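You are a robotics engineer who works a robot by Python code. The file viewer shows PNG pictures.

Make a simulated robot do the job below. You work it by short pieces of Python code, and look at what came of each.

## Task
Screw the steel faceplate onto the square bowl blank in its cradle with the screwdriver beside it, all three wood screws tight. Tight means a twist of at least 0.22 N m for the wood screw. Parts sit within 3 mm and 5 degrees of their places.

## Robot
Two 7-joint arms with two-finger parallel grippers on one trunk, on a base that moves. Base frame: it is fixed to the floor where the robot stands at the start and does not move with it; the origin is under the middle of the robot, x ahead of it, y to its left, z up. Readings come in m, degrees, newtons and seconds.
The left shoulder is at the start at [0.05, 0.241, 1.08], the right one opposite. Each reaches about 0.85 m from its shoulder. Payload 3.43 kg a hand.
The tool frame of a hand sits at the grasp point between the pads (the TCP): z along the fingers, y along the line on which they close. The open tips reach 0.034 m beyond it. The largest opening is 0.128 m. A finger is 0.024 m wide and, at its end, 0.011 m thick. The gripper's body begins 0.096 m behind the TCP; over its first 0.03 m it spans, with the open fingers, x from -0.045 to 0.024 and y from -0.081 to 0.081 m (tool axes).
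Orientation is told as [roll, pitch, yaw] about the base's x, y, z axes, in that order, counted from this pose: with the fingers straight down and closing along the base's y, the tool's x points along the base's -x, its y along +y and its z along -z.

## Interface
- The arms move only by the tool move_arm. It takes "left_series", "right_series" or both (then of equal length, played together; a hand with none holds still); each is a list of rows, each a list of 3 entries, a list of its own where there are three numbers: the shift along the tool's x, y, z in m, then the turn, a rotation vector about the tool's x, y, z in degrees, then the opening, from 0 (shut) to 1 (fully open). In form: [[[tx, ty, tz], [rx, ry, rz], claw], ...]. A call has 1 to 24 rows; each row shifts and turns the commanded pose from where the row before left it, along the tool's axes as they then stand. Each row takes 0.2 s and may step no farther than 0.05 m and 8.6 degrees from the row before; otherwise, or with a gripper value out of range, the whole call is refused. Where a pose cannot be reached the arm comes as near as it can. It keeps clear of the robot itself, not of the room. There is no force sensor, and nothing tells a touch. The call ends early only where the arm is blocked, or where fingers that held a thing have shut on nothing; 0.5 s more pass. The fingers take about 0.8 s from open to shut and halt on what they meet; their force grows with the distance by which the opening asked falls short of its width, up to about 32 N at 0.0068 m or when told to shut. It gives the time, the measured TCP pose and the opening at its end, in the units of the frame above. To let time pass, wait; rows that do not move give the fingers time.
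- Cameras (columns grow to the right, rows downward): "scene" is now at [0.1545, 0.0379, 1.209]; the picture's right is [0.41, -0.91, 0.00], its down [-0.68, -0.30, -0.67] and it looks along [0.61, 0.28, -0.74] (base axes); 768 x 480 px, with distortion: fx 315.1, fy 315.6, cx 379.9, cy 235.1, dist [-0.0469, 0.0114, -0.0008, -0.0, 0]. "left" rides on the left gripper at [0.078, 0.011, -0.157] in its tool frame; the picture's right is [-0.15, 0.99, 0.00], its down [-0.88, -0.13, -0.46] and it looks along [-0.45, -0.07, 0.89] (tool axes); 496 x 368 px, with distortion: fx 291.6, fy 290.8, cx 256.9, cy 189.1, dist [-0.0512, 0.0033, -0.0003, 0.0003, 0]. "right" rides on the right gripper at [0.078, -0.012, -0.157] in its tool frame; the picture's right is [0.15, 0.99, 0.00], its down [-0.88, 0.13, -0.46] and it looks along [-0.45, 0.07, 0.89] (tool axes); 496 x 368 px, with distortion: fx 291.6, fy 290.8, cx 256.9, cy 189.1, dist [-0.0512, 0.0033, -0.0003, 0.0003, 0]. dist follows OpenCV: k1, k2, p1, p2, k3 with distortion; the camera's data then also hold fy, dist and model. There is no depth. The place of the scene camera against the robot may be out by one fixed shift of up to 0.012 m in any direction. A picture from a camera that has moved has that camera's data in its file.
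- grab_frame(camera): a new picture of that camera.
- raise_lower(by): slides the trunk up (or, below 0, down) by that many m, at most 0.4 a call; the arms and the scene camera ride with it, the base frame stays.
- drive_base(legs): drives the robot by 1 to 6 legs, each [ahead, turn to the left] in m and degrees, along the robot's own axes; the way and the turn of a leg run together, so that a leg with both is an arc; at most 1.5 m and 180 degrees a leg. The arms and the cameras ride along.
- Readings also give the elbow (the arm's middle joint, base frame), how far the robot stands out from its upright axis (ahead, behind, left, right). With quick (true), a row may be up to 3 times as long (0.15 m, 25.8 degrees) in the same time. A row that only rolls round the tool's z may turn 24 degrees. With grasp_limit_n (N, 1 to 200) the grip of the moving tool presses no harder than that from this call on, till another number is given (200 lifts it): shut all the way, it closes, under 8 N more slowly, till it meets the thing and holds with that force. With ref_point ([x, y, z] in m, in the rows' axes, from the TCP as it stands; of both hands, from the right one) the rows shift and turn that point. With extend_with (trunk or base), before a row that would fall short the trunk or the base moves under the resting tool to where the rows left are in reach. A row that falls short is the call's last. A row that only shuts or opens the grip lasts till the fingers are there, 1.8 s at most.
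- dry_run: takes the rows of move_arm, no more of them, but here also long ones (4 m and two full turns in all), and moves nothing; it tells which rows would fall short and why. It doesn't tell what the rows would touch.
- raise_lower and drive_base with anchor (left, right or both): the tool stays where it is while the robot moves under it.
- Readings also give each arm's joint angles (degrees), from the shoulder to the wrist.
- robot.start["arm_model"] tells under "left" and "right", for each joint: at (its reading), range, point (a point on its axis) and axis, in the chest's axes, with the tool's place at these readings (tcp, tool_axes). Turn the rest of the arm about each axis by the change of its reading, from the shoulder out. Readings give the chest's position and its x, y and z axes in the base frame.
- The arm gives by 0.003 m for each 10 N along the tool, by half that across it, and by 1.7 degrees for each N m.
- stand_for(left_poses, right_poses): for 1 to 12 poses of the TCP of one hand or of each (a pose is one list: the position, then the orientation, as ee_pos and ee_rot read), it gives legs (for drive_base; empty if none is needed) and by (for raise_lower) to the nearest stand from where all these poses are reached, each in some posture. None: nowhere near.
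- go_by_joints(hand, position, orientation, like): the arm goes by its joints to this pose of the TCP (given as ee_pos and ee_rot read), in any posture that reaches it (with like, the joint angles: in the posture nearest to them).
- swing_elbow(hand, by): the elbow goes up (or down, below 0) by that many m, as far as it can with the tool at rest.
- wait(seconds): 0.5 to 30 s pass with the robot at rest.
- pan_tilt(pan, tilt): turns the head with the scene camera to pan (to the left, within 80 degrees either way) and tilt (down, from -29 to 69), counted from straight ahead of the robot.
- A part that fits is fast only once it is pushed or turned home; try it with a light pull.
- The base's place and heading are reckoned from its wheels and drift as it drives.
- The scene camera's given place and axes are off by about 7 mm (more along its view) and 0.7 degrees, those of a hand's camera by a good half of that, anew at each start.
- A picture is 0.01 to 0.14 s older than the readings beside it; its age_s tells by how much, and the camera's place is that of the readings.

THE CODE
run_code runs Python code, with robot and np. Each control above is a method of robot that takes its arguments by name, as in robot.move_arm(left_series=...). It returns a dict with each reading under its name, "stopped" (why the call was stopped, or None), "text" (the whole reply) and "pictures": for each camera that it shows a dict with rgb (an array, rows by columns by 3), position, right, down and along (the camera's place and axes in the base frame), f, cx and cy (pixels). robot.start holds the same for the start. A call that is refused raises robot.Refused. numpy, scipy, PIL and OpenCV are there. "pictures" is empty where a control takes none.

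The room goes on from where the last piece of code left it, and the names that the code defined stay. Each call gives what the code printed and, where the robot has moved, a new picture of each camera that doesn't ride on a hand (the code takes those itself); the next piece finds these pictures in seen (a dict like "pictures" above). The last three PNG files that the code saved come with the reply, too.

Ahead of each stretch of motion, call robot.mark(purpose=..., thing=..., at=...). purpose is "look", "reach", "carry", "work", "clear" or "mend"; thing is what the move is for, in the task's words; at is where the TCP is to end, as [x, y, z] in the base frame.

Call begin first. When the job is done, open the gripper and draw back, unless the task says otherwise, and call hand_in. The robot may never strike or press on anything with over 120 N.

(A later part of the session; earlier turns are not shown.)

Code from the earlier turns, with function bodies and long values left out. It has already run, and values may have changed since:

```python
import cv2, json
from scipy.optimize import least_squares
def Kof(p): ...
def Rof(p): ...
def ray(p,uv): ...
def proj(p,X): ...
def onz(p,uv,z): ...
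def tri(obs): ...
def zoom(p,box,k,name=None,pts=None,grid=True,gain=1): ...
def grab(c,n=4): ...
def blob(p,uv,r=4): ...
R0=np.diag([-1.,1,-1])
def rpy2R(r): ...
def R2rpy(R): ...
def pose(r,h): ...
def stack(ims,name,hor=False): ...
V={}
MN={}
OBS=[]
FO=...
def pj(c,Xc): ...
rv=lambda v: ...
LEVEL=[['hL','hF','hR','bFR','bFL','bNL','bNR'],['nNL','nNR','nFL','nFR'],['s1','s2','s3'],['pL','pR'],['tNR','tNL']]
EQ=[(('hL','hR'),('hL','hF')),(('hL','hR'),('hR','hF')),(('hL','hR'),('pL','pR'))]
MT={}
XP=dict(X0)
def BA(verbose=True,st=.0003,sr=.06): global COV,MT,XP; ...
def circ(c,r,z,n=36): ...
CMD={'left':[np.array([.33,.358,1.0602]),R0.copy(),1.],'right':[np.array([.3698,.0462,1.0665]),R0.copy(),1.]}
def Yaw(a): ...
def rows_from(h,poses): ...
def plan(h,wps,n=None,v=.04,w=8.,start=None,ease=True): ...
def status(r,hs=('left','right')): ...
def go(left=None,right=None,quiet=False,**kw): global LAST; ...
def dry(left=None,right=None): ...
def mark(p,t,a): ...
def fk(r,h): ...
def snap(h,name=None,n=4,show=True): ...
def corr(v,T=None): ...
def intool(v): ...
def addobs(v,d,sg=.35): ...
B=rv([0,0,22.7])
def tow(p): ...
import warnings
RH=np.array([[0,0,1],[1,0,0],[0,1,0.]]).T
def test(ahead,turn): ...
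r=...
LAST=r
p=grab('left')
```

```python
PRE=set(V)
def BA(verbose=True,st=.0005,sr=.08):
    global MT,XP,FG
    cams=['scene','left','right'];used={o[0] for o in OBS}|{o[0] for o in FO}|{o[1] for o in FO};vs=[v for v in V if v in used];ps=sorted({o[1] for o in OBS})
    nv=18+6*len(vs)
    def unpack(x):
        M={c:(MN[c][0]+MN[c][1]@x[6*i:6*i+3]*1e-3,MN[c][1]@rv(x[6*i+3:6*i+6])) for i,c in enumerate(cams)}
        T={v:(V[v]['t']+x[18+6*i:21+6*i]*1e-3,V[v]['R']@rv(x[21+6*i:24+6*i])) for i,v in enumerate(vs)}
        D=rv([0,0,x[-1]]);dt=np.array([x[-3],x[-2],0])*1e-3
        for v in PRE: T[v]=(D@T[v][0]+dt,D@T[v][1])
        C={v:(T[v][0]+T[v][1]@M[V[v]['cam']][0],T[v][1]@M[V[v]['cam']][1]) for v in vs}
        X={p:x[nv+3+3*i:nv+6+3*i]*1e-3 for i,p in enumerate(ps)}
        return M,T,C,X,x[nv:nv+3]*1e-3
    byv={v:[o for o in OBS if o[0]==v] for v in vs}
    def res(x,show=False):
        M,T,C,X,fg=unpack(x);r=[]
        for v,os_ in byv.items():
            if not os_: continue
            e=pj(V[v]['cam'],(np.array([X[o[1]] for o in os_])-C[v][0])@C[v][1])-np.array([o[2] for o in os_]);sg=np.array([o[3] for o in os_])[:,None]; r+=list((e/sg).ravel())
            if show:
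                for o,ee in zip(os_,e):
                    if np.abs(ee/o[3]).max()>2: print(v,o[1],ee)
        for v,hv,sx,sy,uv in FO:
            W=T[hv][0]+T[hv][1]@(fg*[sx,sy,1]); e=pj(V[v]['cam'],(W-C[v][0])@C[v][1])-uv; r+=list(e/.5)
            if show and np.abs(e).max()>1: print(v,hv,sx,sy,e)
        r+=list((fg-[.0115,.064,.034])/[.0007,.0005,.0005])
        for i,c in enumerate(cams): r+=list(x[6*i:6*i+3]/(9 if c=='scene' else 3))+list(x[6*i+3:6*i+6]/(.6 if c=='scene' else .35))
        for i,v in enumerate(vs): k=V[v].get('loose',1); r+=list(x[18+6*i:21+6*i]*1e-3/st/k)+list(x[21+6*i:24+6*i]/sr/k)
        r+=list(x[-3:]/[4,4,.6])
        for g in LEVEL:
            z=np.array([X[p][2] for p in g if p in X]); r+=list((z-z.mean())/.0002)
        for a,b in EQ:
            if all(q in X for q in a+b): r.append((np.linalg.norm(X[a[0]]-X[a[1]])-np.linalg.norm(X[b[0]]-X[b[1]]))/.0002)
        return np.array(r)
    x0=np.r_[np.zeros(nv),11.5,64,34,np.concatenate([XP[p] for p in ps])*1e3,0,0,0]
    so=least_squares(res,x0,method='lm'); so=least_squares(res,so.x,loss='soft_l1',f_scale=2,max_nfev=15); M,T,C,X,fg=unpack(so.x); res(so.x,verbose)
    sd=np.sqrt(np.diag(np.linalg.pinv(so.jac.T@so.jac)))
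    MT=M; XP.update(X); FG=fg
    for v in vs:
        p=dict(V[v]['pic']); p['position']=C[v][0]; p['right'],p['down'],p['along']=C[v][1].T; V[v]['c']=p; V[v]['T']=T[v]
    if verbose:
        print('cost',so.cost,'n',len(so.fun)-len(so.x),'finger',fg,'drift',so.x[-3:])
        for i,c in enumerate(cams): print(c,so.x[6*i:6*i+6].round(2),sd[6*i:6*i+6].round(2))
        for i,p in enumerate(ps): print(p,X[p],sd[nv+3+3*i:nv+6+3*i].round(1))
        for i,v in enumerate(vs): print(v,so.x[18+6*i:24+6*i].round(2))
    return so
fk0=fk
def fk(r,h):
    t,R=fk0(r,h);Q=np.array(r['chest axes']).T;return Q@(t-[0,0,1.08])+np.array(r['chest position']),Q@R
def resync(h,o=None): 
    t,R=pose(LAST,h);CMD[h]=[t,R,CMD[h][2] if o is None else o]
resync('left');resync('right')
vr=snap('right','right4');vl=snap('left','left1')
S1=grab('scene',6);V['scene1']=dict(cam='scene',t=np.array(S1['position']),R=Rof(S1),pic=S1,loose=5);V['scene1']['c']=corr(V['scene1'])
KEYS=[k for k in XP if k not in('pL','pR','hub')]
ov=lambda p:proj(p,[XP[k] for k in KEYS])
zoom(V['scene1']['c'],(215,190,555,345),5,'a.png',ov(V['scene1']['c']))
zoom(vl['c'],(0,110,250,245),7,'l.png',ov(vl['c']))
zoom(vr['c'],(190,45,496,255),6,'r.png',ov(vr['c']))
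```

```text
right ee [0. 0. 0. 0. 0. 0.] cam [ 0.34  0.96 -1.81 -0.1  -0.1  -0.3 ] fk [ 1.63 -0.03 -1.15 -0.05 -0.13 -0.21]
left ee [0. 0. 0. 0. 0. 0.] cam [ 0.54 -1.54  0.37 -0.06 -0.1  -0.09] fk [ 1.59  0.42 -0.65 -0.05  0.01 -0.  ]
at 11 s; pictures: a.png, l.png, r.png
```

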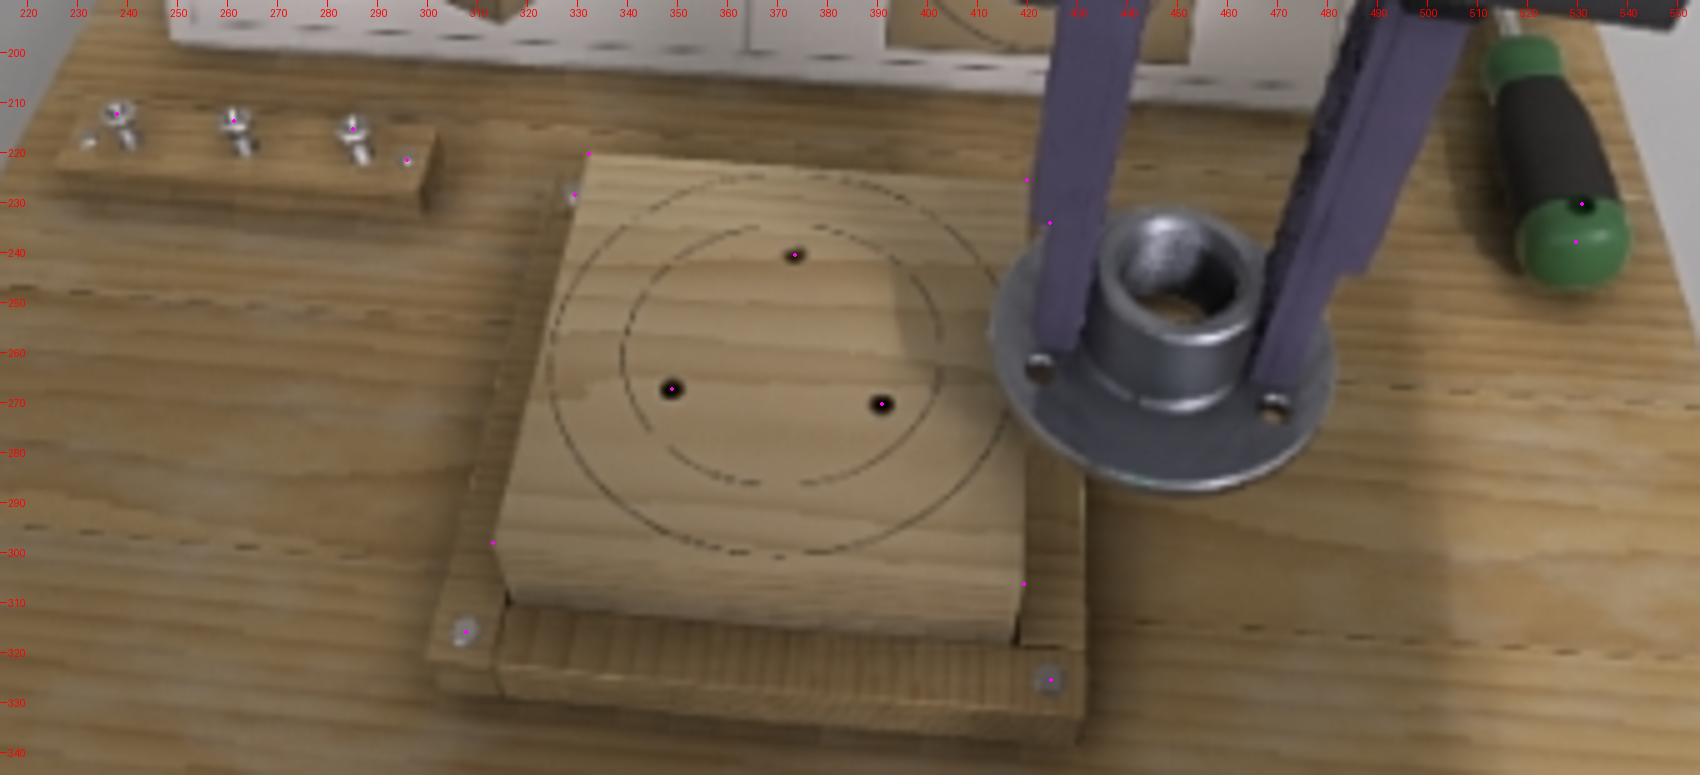

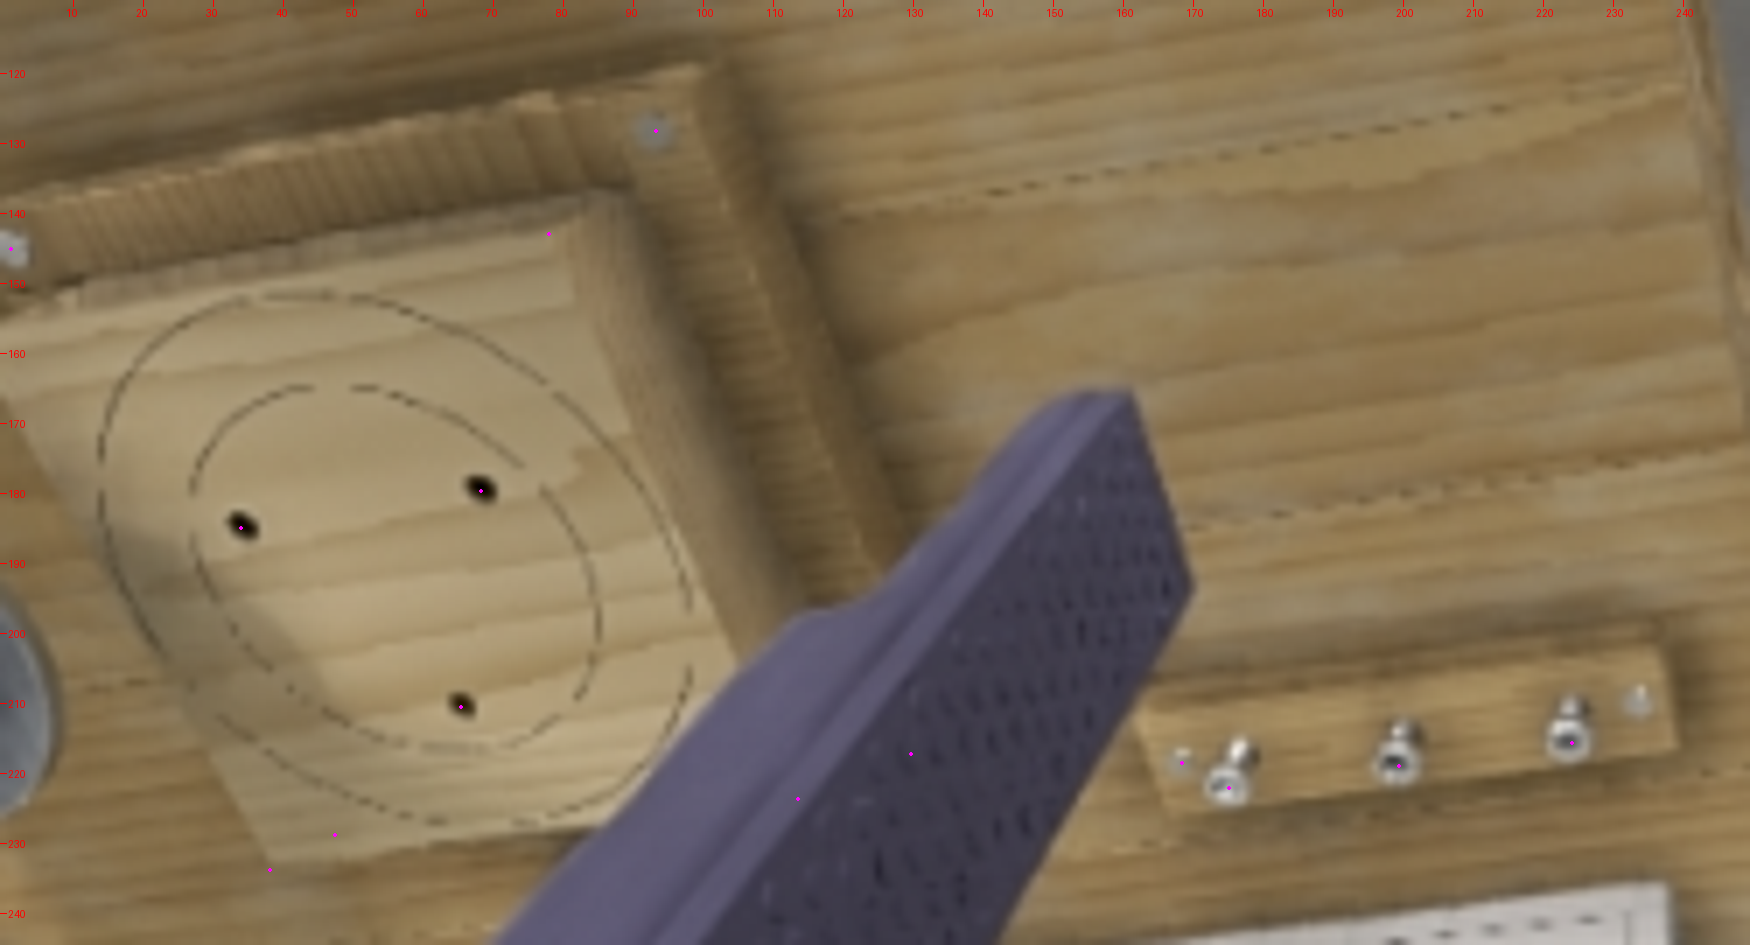

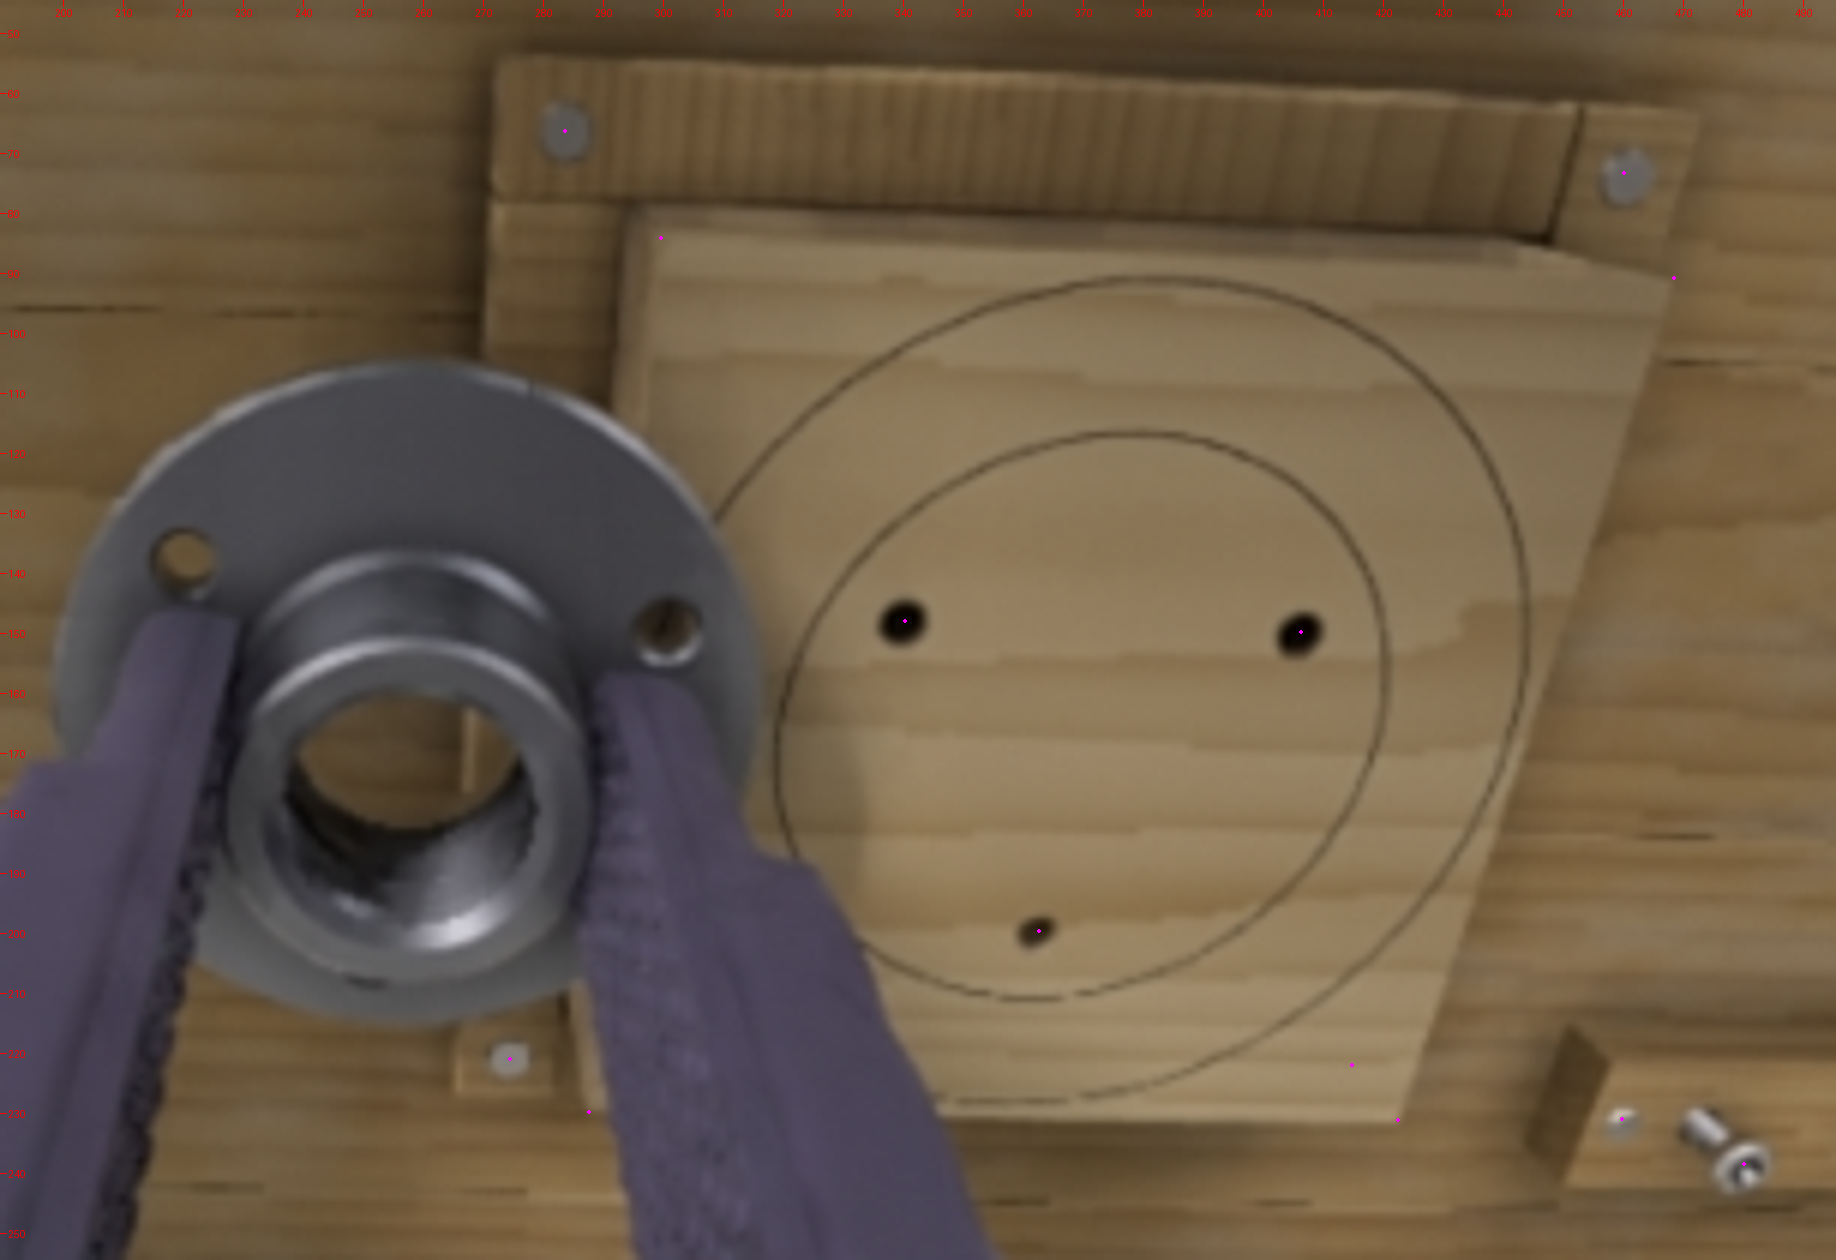

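```python
p=vr['c'];addobs('right4',dict(hR=blob(p,(340,148),7),hL=blob(p,(406,150.3),7),hF=blob(p,(362.3,199.7),6),nNR=(283.7,66.2),nFR=(274.3,221),nNL=(460.7,74),bFL=(422.4,231.3,.7),bNL=(468,90.7,.8),bFR=(287,229.6,.7),s1=(479.7,238.9,.5),rn=(459.8,231.4,.6),qL=(300.5,149.8),qR=(219.9,138.3),hub2=(257.8,180.3,.5)))
p=vl['c'];addobs('left1',dict(hR=blob(p,(34.3,184.6),5),hL=blob(p,(68.3,179.3),5),hF=blob(p,(65.5,210.2),5),nNL=(93,128.3,.5),bFR=(38.5,233.3,.7),s1=(174.8,221.6,.5),s2=(199,218.4,.5),s3=(223.5,215.2,.5),rn=(168.2,218.4,.5)))
p=S1;addobs('scene1',dict(hR=blob(p,(390.8,270.3),5),hL=blob(p,(348.8,267.3),5),hF=blob(p,(373.3,240.5),5),nNL=(307.5,315.8),nNR=(424.3,325.4),s1=(238.3,212.3,.5),s2=(261.5,213.7,.5),s3=(285,215.2,.5),bFL=(332.3,220.3,.7),sdhole=(530.8,230.4,.5),qL=(422.4,263.2),qR=(469.2,271),hub2=(450.5,245,.5)))
for i,o in enumerate(OBS):
    if o[0]=='scene1' and o[1] in('s1','s3'): OBS[i]=(o[0],{'s1':'s3','s3':'s1'}[o[1]],o[2],o[3])
for k in('qL','qR','hub2'): XP[k]=tri([(V[o[0]]['c'],o[2]) for o in OBS if o[1]==k])[0]
LEVEL.append(['qL','qR']);EQ.append((('hL','hR'),('qL','qR')))
import time;t0=time.time();so=BA();print(time.time()-t0)
t,R=V['right4']['T']
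for k in('qL','qR','hub2'): print(k,(XP[k]-t)@R)
```

```text
right0 tNR [-1.3291  4.0062]
scene0 bNR [-0.0518  1.3225]
scene0 right0 1 -1 [ 0.1599 -1.2091]
cost 39.086771408371575 n 207 finger [0.0115 0.0648 0.0339] drift [-0.1933  0.5103 -0.0912]
scene [-9.4  12.04  2.85 -0.11 -0.27  0.04] [1.05 1.11 0.93 0.16 0.14 0.11]
left [ 2.88 -1.6  -0.94  0.11 -0.2   0.35] [0.6  0.62 0.87 0.14 0.14 0.1 ]
right [-0.14 -2.86  3.58 -0.14  0.06 -0.01] [0.5  0.54 0.85 0.13 0.12 0.09]
bFL [0.4974 0.3088 0.8493] [0.8 0.8 1. ]
bFR [0.5479 0.1887 0.8493] [0.8 0.7 1. ]
bNL [0.3772 0.2586 0.8493] [0.7 0.7 1. ]
bNR [0.4275 0.1384 0.8493] [0.7 0.7 1. ]
hF [0.4917 0.2358 0.8491] [0.6 0.6 1. ]
hL [0.4369 0.243  0.8493] [0.6 0.6 1. ]
hR [0.4582 0.1918 0.8493] [0.6 0.5 1. ]
hub [0.5054 0.0538 0.8302] [1.2 0.7 2.4]
hub2 [0.4868 0.1305 0.9081] [1.4 0.7 2.7]
nFL [0.5022 0.3217 0.8188] [0.9 0.7 1. ]
nFR [0.5611 0.1834 0.8188] [0.8 0.6 1. ]
nNL [0.364  0.2641 0.8189] [0.6 0.6 1. ]
nNR [0.422  0.1254 0.8188] [0.6 0.5 1. ]
pL [0.4869 0.0797 0.8046] [0.8 0.6 1.4]
pR [0.4934 0.0245 0.8046] [0.9 0.6 1.4]
qL [0.4636 0.1527 0.885 ] [0.7 0.6 1.3]
qR [0.4785 0.0992 0.885 ] [0.7 0.5 1.3]
rn [0.4932 0.3828 0.8132] [0.9 0.8 1.3]
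s1 [0.4876 0.3967 0.8267] [0.9 0.8 1.2]
s2 [0.4721 0.4336 0.8267] [1.  0.8 1.2]
s3 [0.4568 0.4704 0.8267] [1.  0.9 1.2]
sdball [0.6274 0.035  0.8211] [5.6 1.1 5.5]
sdhole [0.6338 0.0378 0.8309] [2.7 0.8 2.9]
tNL [0.2361 0.432  0.7988] [2.  2.6 3.3]
tNR [ 0.4499 -0.0842  0.7988] [1.3 2.  3.3]
left0 [ 0.19  0.1  -0.25  0.01  0.02 -0.02]
right0 [-0.01 -0.2   0.13 -0.   -0.04 -0.08]
scene0 [-0.04  0.03 -0.06  0.   -0.    0.  ]
right1 [ 0.47  0.62  0.38 -0.04 -0.01  0.04]
right2 [ 0.09  0.34  0.03 -0.01  0.01  0.04]
right3 [-0.9  -1.22 -0.36  0.02  0.04  0.03]
right4 [-0.06 -0.08 -0.11  0.02 -0.02 -0.03]
left1 [ 0.05  0.08  0.2   0.01 -0.02  0.01]
scene1 [ 0.29 -0.32  0.86 -0.07  0.   -0.01]
1.2226855754852295
qL [0.0163 0.0275 0.0375]
qR [ 0.0162 -0.028   0.0374]
hub2 [-0.     -0.0001  0.0143]
at 11 s; pictures: none, as the robot has not moved
```

```python
from scipy.ndimage import map_coordinates, gaussian_filter
def go(left=None,right=None,quiet=False,check=True,**kw):
    global LAST
    d={h:list(p) for h,p in(('left',left),('right',right)) if p}
    n=max(len(p) for p in d.values())
    for h in d: d[h]+= [d[h][-1]]*(n-len(d[h]))
    for i in range(0,n,24):
        a={h+'_series':rows_from(h,p[i:i+24]) for h,p in d.items()}
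        if check:
            tx=robot.dry_run(**a)['text']
            if not tx.startswith('every row is in reach'): raise RuntimeError(tx)
        r=robot.move_arm(**a,**kw)
        for h,p in d.items(): e=p[i:i+24][-1]; CMD[h]=[np.array(e[0]),e[1],e[2]]
        LAST=r
        if r['stopped'] or any('reach' in k or 'block' in k for k in r): print(r['text']);raise RuntimeError('ended early')
    if not quiet: status(r,d.keys())
    return r
Cb=np.mean([XP[k] for k in('hL','hR','hF')],0);ZB=Cb[2]
yawb=np.mean([np.degrees(np.arctan2(*(XP[k]-Cb)[1::-1]))-a for k,a in(('hF',0),('hL',120),('hR',-120))]);print(Cb,yawb)
def ridge(p,c,r0,w=.002,n=120):
    g=cv2.cvtColor(p['rgb'],cv2.COLOR_RGB2GRAY).astype(float);rb=p['rgb'][...,0].astype(float)-p['rgb'][...,2];out=[]
    rr=np.linspace(r0-w,r0+w,41)
    for a in np.linspace(0,2*np.pi,n,endpoint=False):
        uv=proj(p,np.c_[c[0]+rr*np.cos(a),c[1]+rr*np.sin(a),np.full(41,c[2])])
        if uv.min()<2 or uv[:,0].max()>g.shape[1]-3 or uv[:,1].max()>g.shape[0]-3: continue
        y=map_coordinates(g,uv[:,::-1].T,order=1);col=map_coordinates(rb,uv[:,::-1].T,order=1)
        if col.min()<12: continue
        bg=np.linspace(y[:3].mean(),y[-3:].mean(),41);d=1-y/bg
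        if d.max()<.13 or abs(bg[0]/bg[-1]-1)>.15: continue
        m=np.clip(d-d.max()*.4,0,None);out.append((uv*m[:,None]).sum(0)/m.sum())
    return np.array(out)
for vn in['right4','right3','left1','scene1']:
    p=V[vn]['c']
    for r0 in(.043,.0625):
        W=np.array([onz(p,u,ZB) for u in ridge(p,Cb,r0,.003)])
        f=least_squares(lambda x:np.linalg.norm(W[:,:2]*1e3-x[:2],axis=1)-x[2],np.r_[Cb[:2],r0]*1e3,loss='soft_l1',f_scale=.2);print(vn,len(W),f.x-np.r_[Cb[:2]*1e3,0],f.fun.std())
g=np.array([Cb[0],Cb[1],.8995])
mark('carry','steel faceplate',[g[0],g[1],.8933])
r=go(right=plan('right',[(g+[.003,-.012,.014],Yaw(yawb),0),(g,Yaw(yawb),0)],v=.03))
v=snap('right','right5');p=v['c']
zoom(p,(120,20,400,270),6,'r.png',np.r_[ov(p),proj(p,circ(Cb,.0625,ZB))])
```

```text
[0.4622 0.2235 0.8492] 22.58811612536046
right4 102 [ 0.3137  0.3333 42.9434] 0.1216915884772014
right4 74 [ 0.2605  0.3869 62.4441] 0.1329740048088781
right3 101 [ 0.2659  0.4698 42.9589] 0.09452636099749671
right3 73 [ 0.3232  0.4971 62.5289] 0.11021221844471414
left1 56 [ 0.3103 -0.0343 42.7435] 0.22227994267094817
left1 53 [ 0.2557  0.0892 62.1663] 0.29330122401141284
scene1 73 [ 0.2574 -0.0056 42.9408] 0.21933105983762577
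scene1 65 [ 0.2636 -0.0469 62.5098] 0.17706861439197993
right pos [0.4622 0.2234 0.8973] rot [0.1, -0.1, 22.6] err mm [-0.  -0.1 -2.2] deg [ 0.13 -0.05  0.01] open 0.0398 q [99.6, 4.7, -91.1, 91.2, -80.5, 89.3, -93.7]
clock 12.1 stopped None chest [0.117, 0.0243, 1.0801]
right ee [-0.04 -0.1  -2.2   0.13 -0.05  0.01] cam [-0.2   1.89 -3.16  0.07 -0.16 -0.15] fk [-0.03  0.27 -3.46  0.18  0.02 -0.04]
at 12 s; pictures: scene, r.png
```

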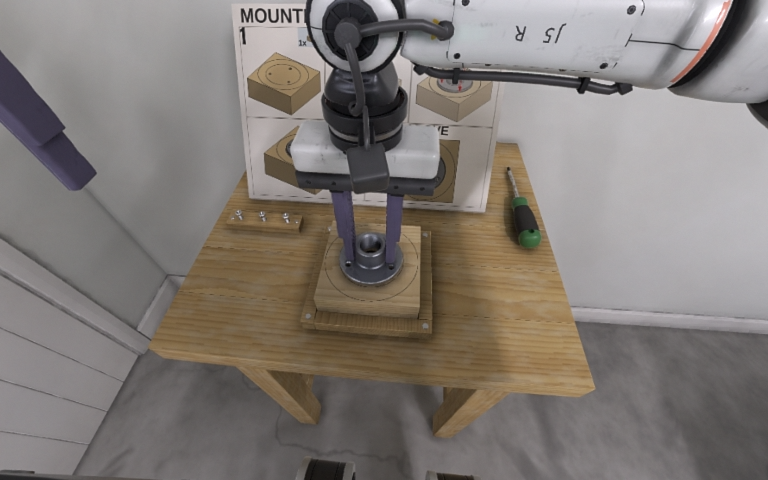

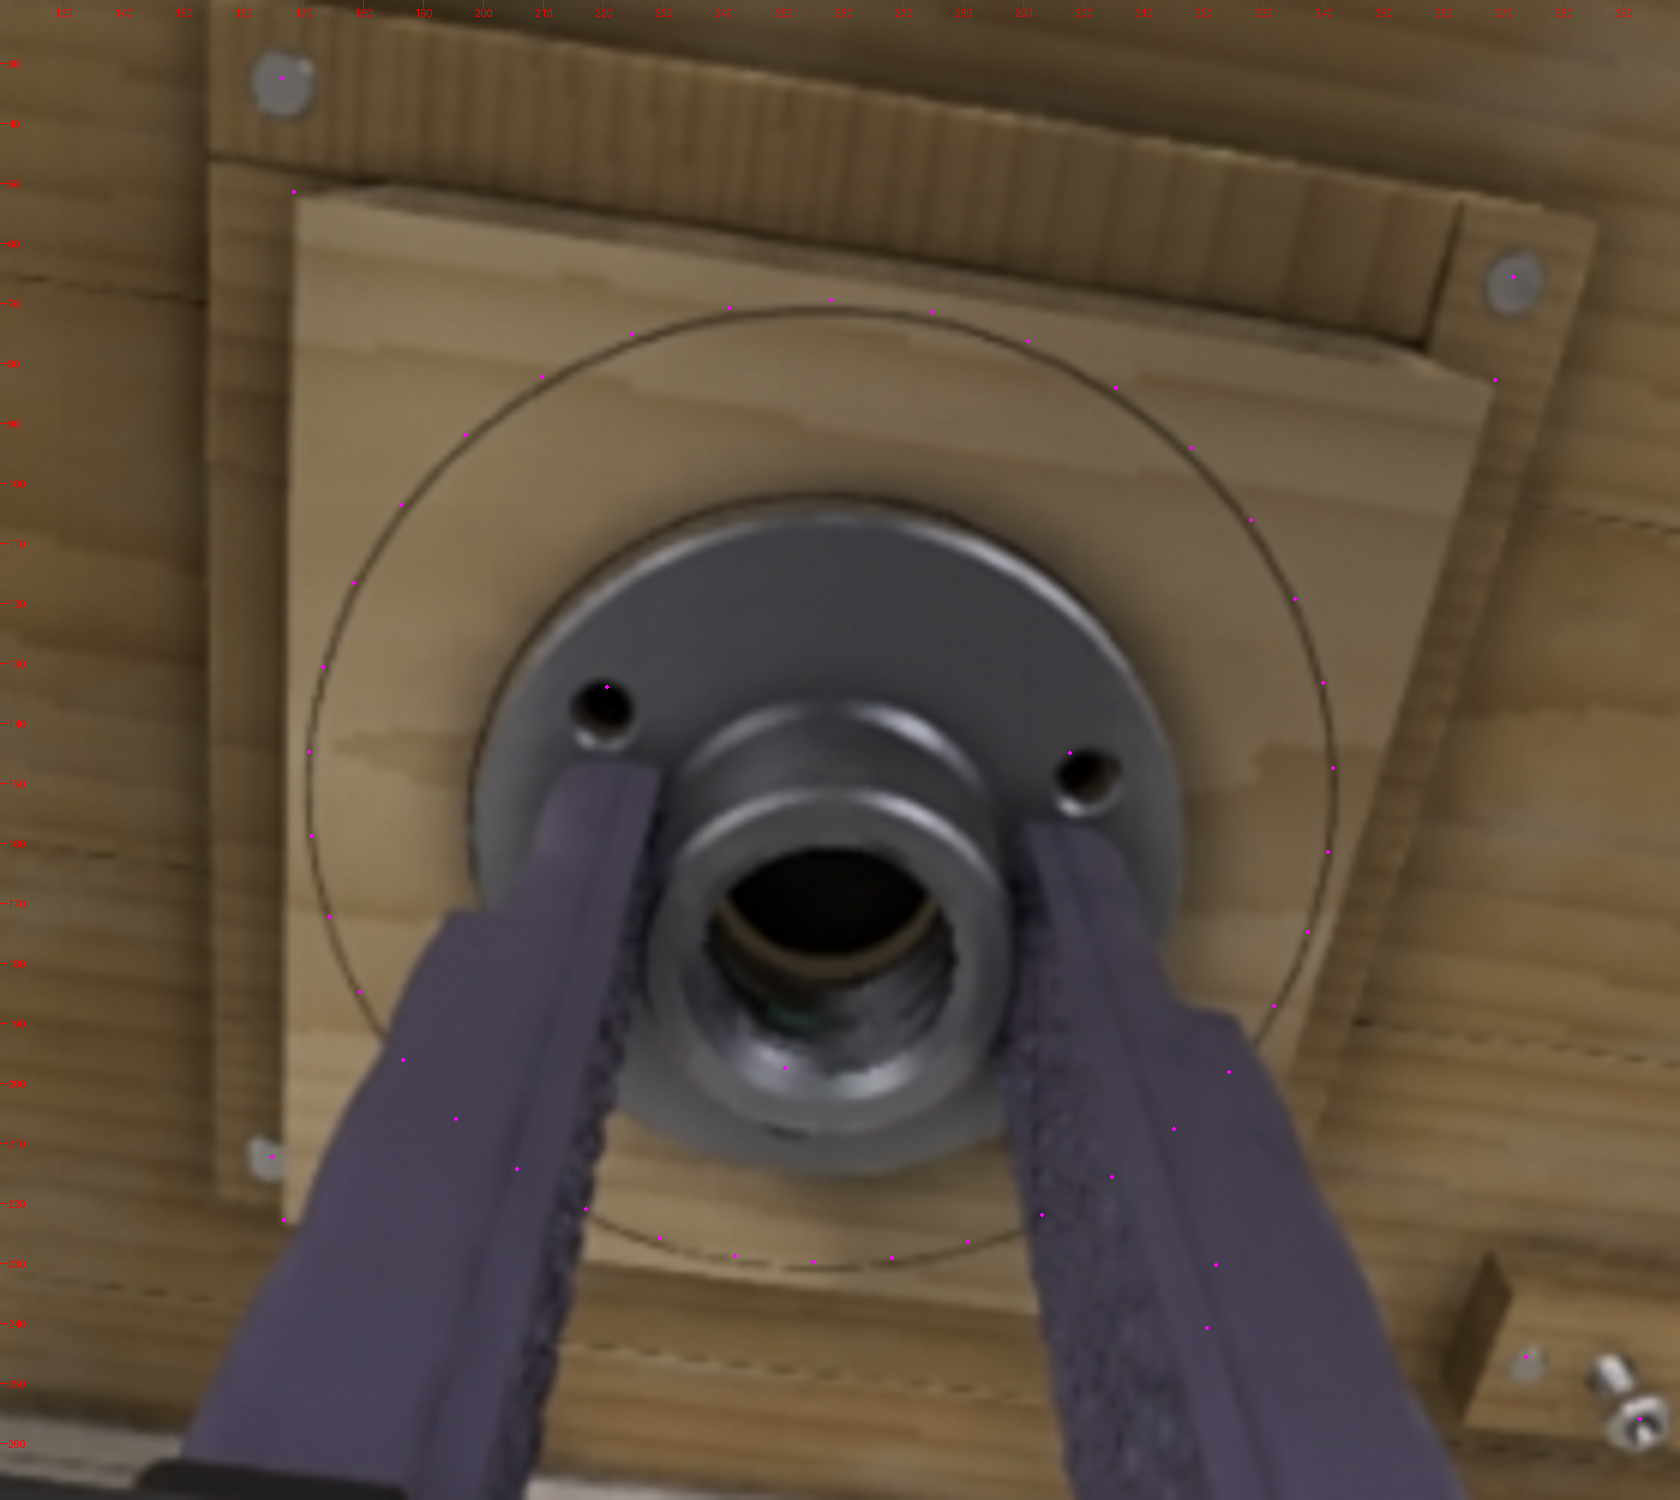

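```python
CC=Cb+[.00028,.0002,0]
def locate(v,pts={},rings=(.0625,),show=True,st=.001,sr=.1):
    T=(v['t'],v['R'])
    for it in range(2):
        p=corr(v,T);U=[(r0,ridge(p,CC,r0,.003 if it==0 else .002)) for r0 in rings]
        def f(x):
            q=corr(v,(v['t']+x[:3]*1e-3,rv(x[3:])@v['R']));r=list(x[:3]*1e-3/st)+list(x[3:]/sr)
            for r0,uv in U:
                if len(uv)==0: continue
                n=cv2.undistortPoints(uv[:,None],Kof(q),np.array(q['dist']))[:,0];d=np.c_[n,np.ones(len(n))]@Rof(q).T
                W=q['position']+d*((ZB-q['position'][2])/d[:,2:]);r+=list((np.linalg.norm(W[:,:2]-CC[:2],axis=1)-r0)/.0003)
            for k,uv in pts.items(): r+=list((proj(q,XP[k])-uv)/.35)
            return np.array(r)
        so=least_squares(f,np.zeros(6),loss='soft_l1');x=so.x;T=(v['t']+x[:3]*1e-3,rv(x[3:])@v['R'])
    v['T']=T;v['c']=corr(v,T)
    if show: print('locate',v['cam'],[len(u) for _,u in U],'shift',x.round(2),'T',T[0],R2rpy(T[1]).round(2),'minus cmd',((T[0]-v['cmd'][0])*1e3).round(2) if 'cmd' in v else '','rms',so.fun.std().round(2))
    return T
T=locate(v,dict(nNR=(166.7,33.4),nNL=(371.7,66.6),rn=(374,246.7)))
q=intool(v);PT=[onz(q,u,.0377) for u in[(300.5,149.8),(219.9,138.3)]];print(PT)
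HOLE={k:CC+.032*np.array([np.cos(np.radians(yawb+a)),np.sin(np.radians(yawb+a)),0]) for k,a in(('hF',0),('hL',120),('hR',-120))}
for x,k in zip(PT,['hL','hR']): print((T[0]+T[1]@x-HOLE[k])*1e3,(T[0]+T[1]@x-XP[k])*1e3)
pts=np.r_[circ([.0002,-.0002],.0425,.0385),circ([.0002,-.0002],.02,.013),circ([.0002,-.0002],.032,.0377,6)]
zoom(q,(185,90,330,225),10,'r.png',proj(q,pts),gain=1.4)
def scn(n=6):
    p=dict(V['scene1']['c']);p['rgb']=grab('scene',n)['rgb'];return p
ps=scn();zoom(ps,(315,220,425,310),12,'a.png',proj(ps,np.r_[pts@T[1].T+T[0],circ(CC,.0625,ZB)]),gain=1.3)
```

```text
locate right [92] shift [-0.6  -0.29 -0.18 -0.04 -0.03  0.02] T [0.4615 0.2241 0.8966] [-0.   -0.15 22.54] minus cmd [-0.72  0.61 -2.86] rms 0.27
[array([0.0162, 0.0274, 0.0377]), array([ 0.0162, -0.0281,  0.0377])]
[-0.9668  0.1436  9.6526] [-0.7332  0.3186  9.5486]
[-0.9755 -0.0107  9.6526] [-0.7487  0.1705  9.63  ]
at 12 s; pictures: r.png, a.png
```

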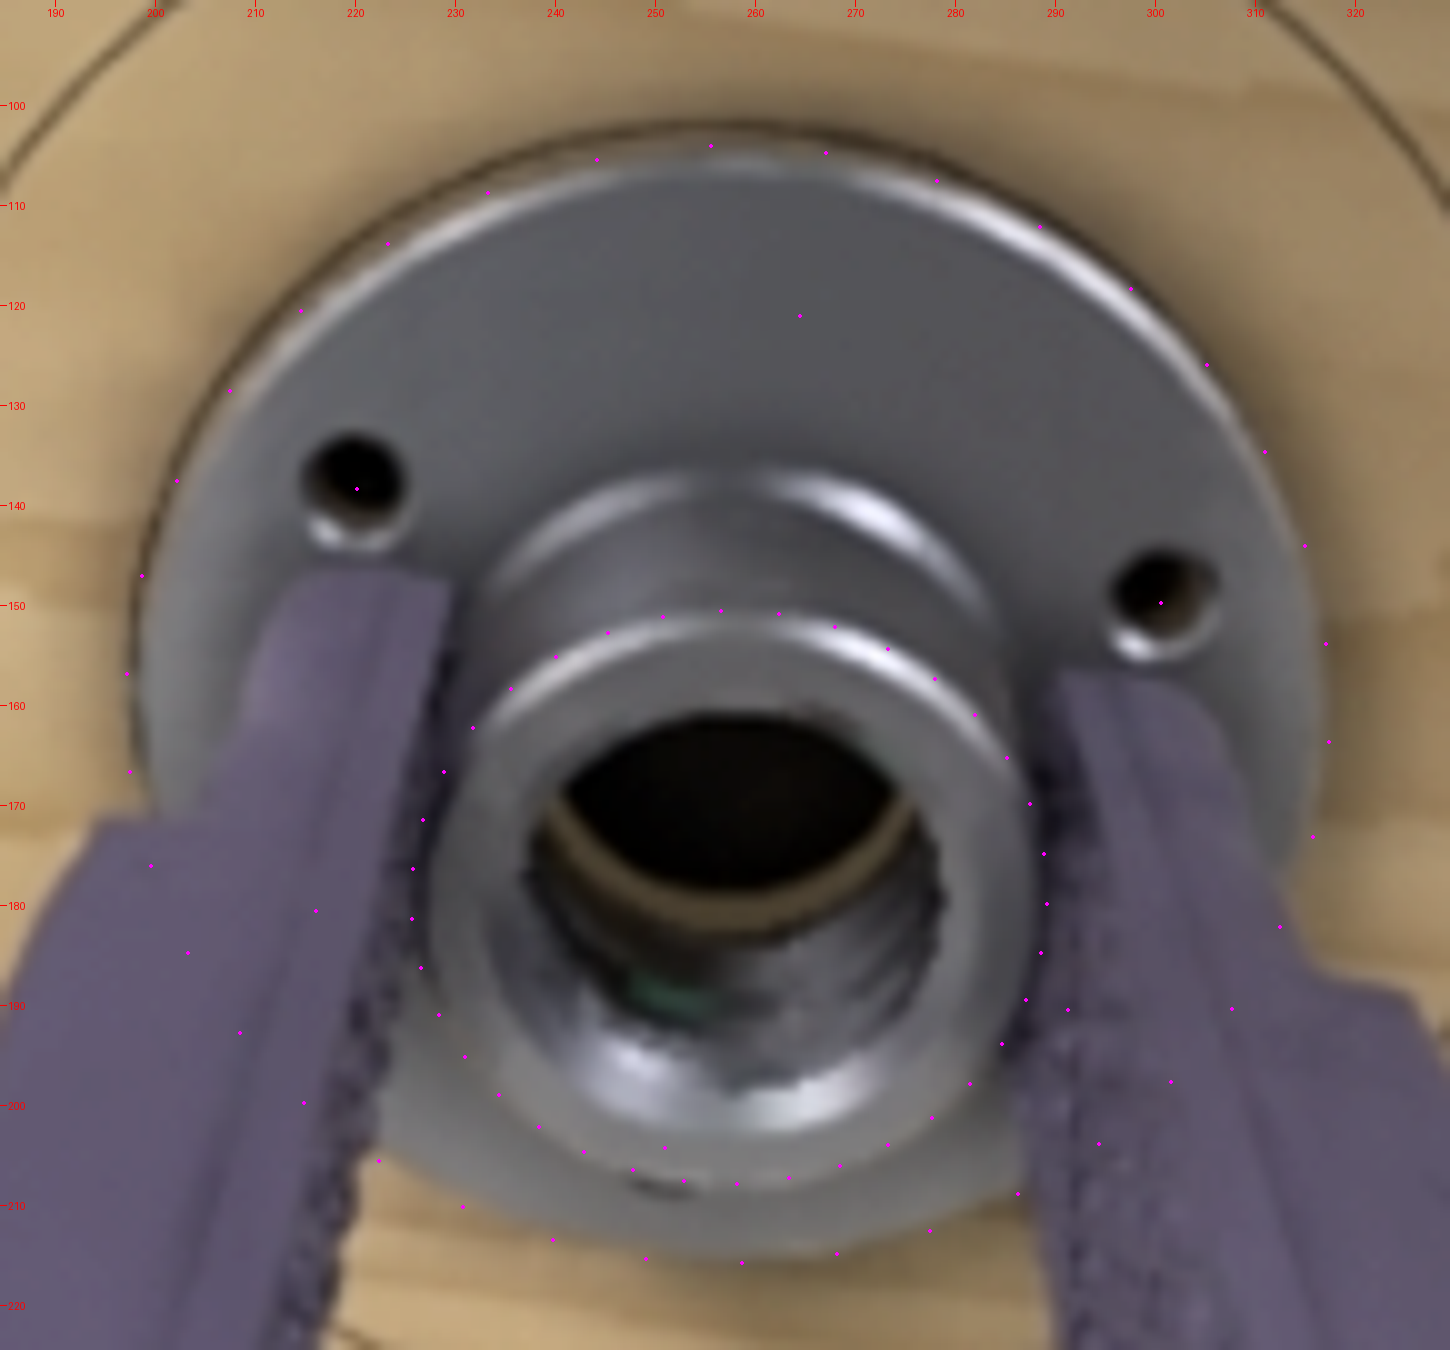

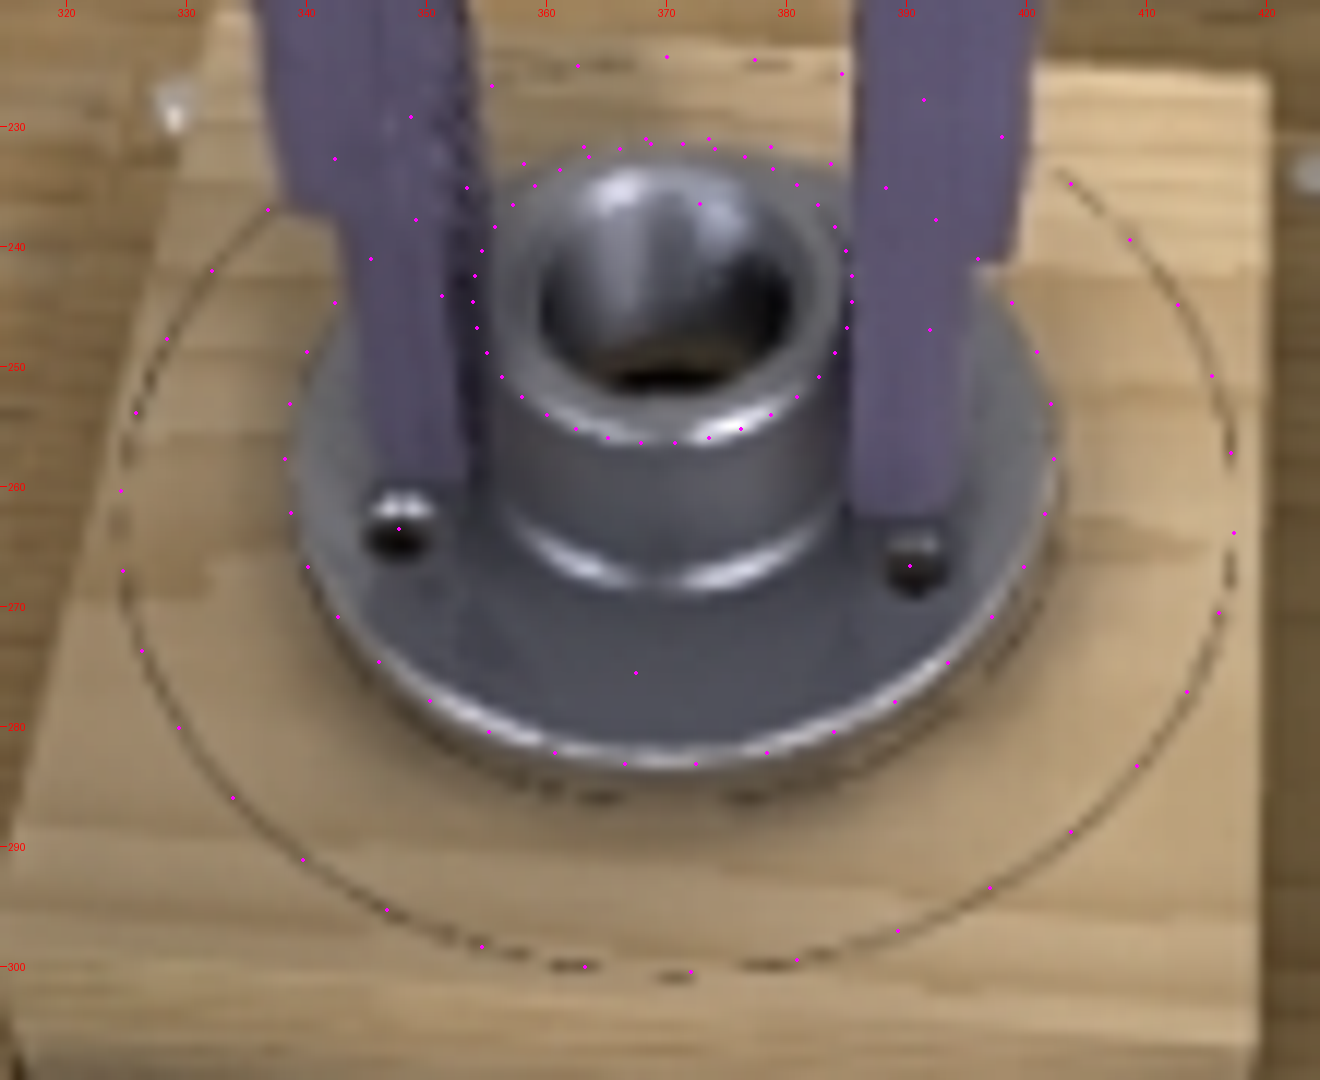

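```python
t0=CMD['right'][0].copy();R=CMD['right'][1]
r=go(right=[(t0+[.0009,-.0001,-.0015],R,0),(t0+[.0009,-.0001,-.0044],R,0)])
v=snap('right','right6')
def nail(p,k,rad=.0035):
    c=proj(p,XP[k]);rp=rad*p['f']/np.linalg.norm(XP[k]-p['position'])
    a=p['rgb'].astype(float);sat=(a[...,0]-a[...,2])/(a.sum(2)+1)
    r=int(rp*1.2+4)
    for _ in range(2):
        u,w=int(round(c[0])),int(round(c[1]))
        if u-r<0 or w-r<0 or u+r>=a.shape[1] or w+r>=a.shape[0]: return None
        W=sat[w-r:w+r+1,u-r:u+r+1];ring=np.r_[W[0],W[-1],W[:,0],W[:,-1]];bg=np.median(ring)
        if ring.min()<.08 or W.min()>.06: return None
        m=np.clip((bg-W)/(bg-W.min())-.3,0,.4);yy,xx=np.mgrid[w-r:w+r+1,u-r:u+r+1];c=np.array([(m*xx).sum(),(m*yy).sum()])/m.sum()
    return c
def nails(v): 
    d={k:nail(v['c'],k) for k in('nNL','nNR','nFL','nFR')};return {k:u for k,u in d.items() if u is not None}
print(nails(v));T=locate(v,nails(v))
for x,k in zip(PT,['hL','hR']): print((T[0]+T[1]@x-HOLE[k])*1e3,(T[0]+T[1]@x-XP[k])*1e3)
want=np.r_[circ(CC,.042,ZB+.0055),np.concatenate([circ(h,.004,ZB+.006,10) for h in HOLE.values()])]
zoom(v['c'],(185,90,330,225),10,'r.png',proj(v['c'],want),gain=1.4)
ps=scn();zoom(ps,(315,220,425,310),12,'a.png',proj(ps,want),gain=1.3)
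```

```text
right pos [0.4642 0.2224 0.8928] rot [0.2, -0.1, 22.6] err mm [ 1.1 -1.  -2.3] deg [ 0.22 -0.02  0.01] open 0.0398 q [99.3, 4.9, -91.3, 91.2, -80.9, 89.0, -93.8]
clock 12.9 stopped None chest [0.1169, 0.0241, 1.0801]
right ee [ 1.06 -1.   -2.3   0.22 -0.02  0.01] cam [ 1.29  0.17 -1.66  0.23 -0.14 -0.22] fk [ 1.01  0.21 -1.75  0.34 -0.03 -0.17]
{'nNL': array([375.4087,  65.1341]), 'nNR': array([166.9859,  31.5502])}
locate right [93] shift [-1.04  0.28  0.59 -0.   -0.04  0.01] T [0.4633 0.2233 0.8937] [ 0.16 -0.19 22.49] minus cmd [ 0.14 -0.14 -1.39] rms 0.28
[ 0.795  -0.5716  6.7842] [ 1.0286 -0.3966  6.6802]
[ 0.7433 -0.7434  6.6247] [ 0.9702 -0.5622  6.6022]
at 13 s; pictures: scene, r.png, a.png
```

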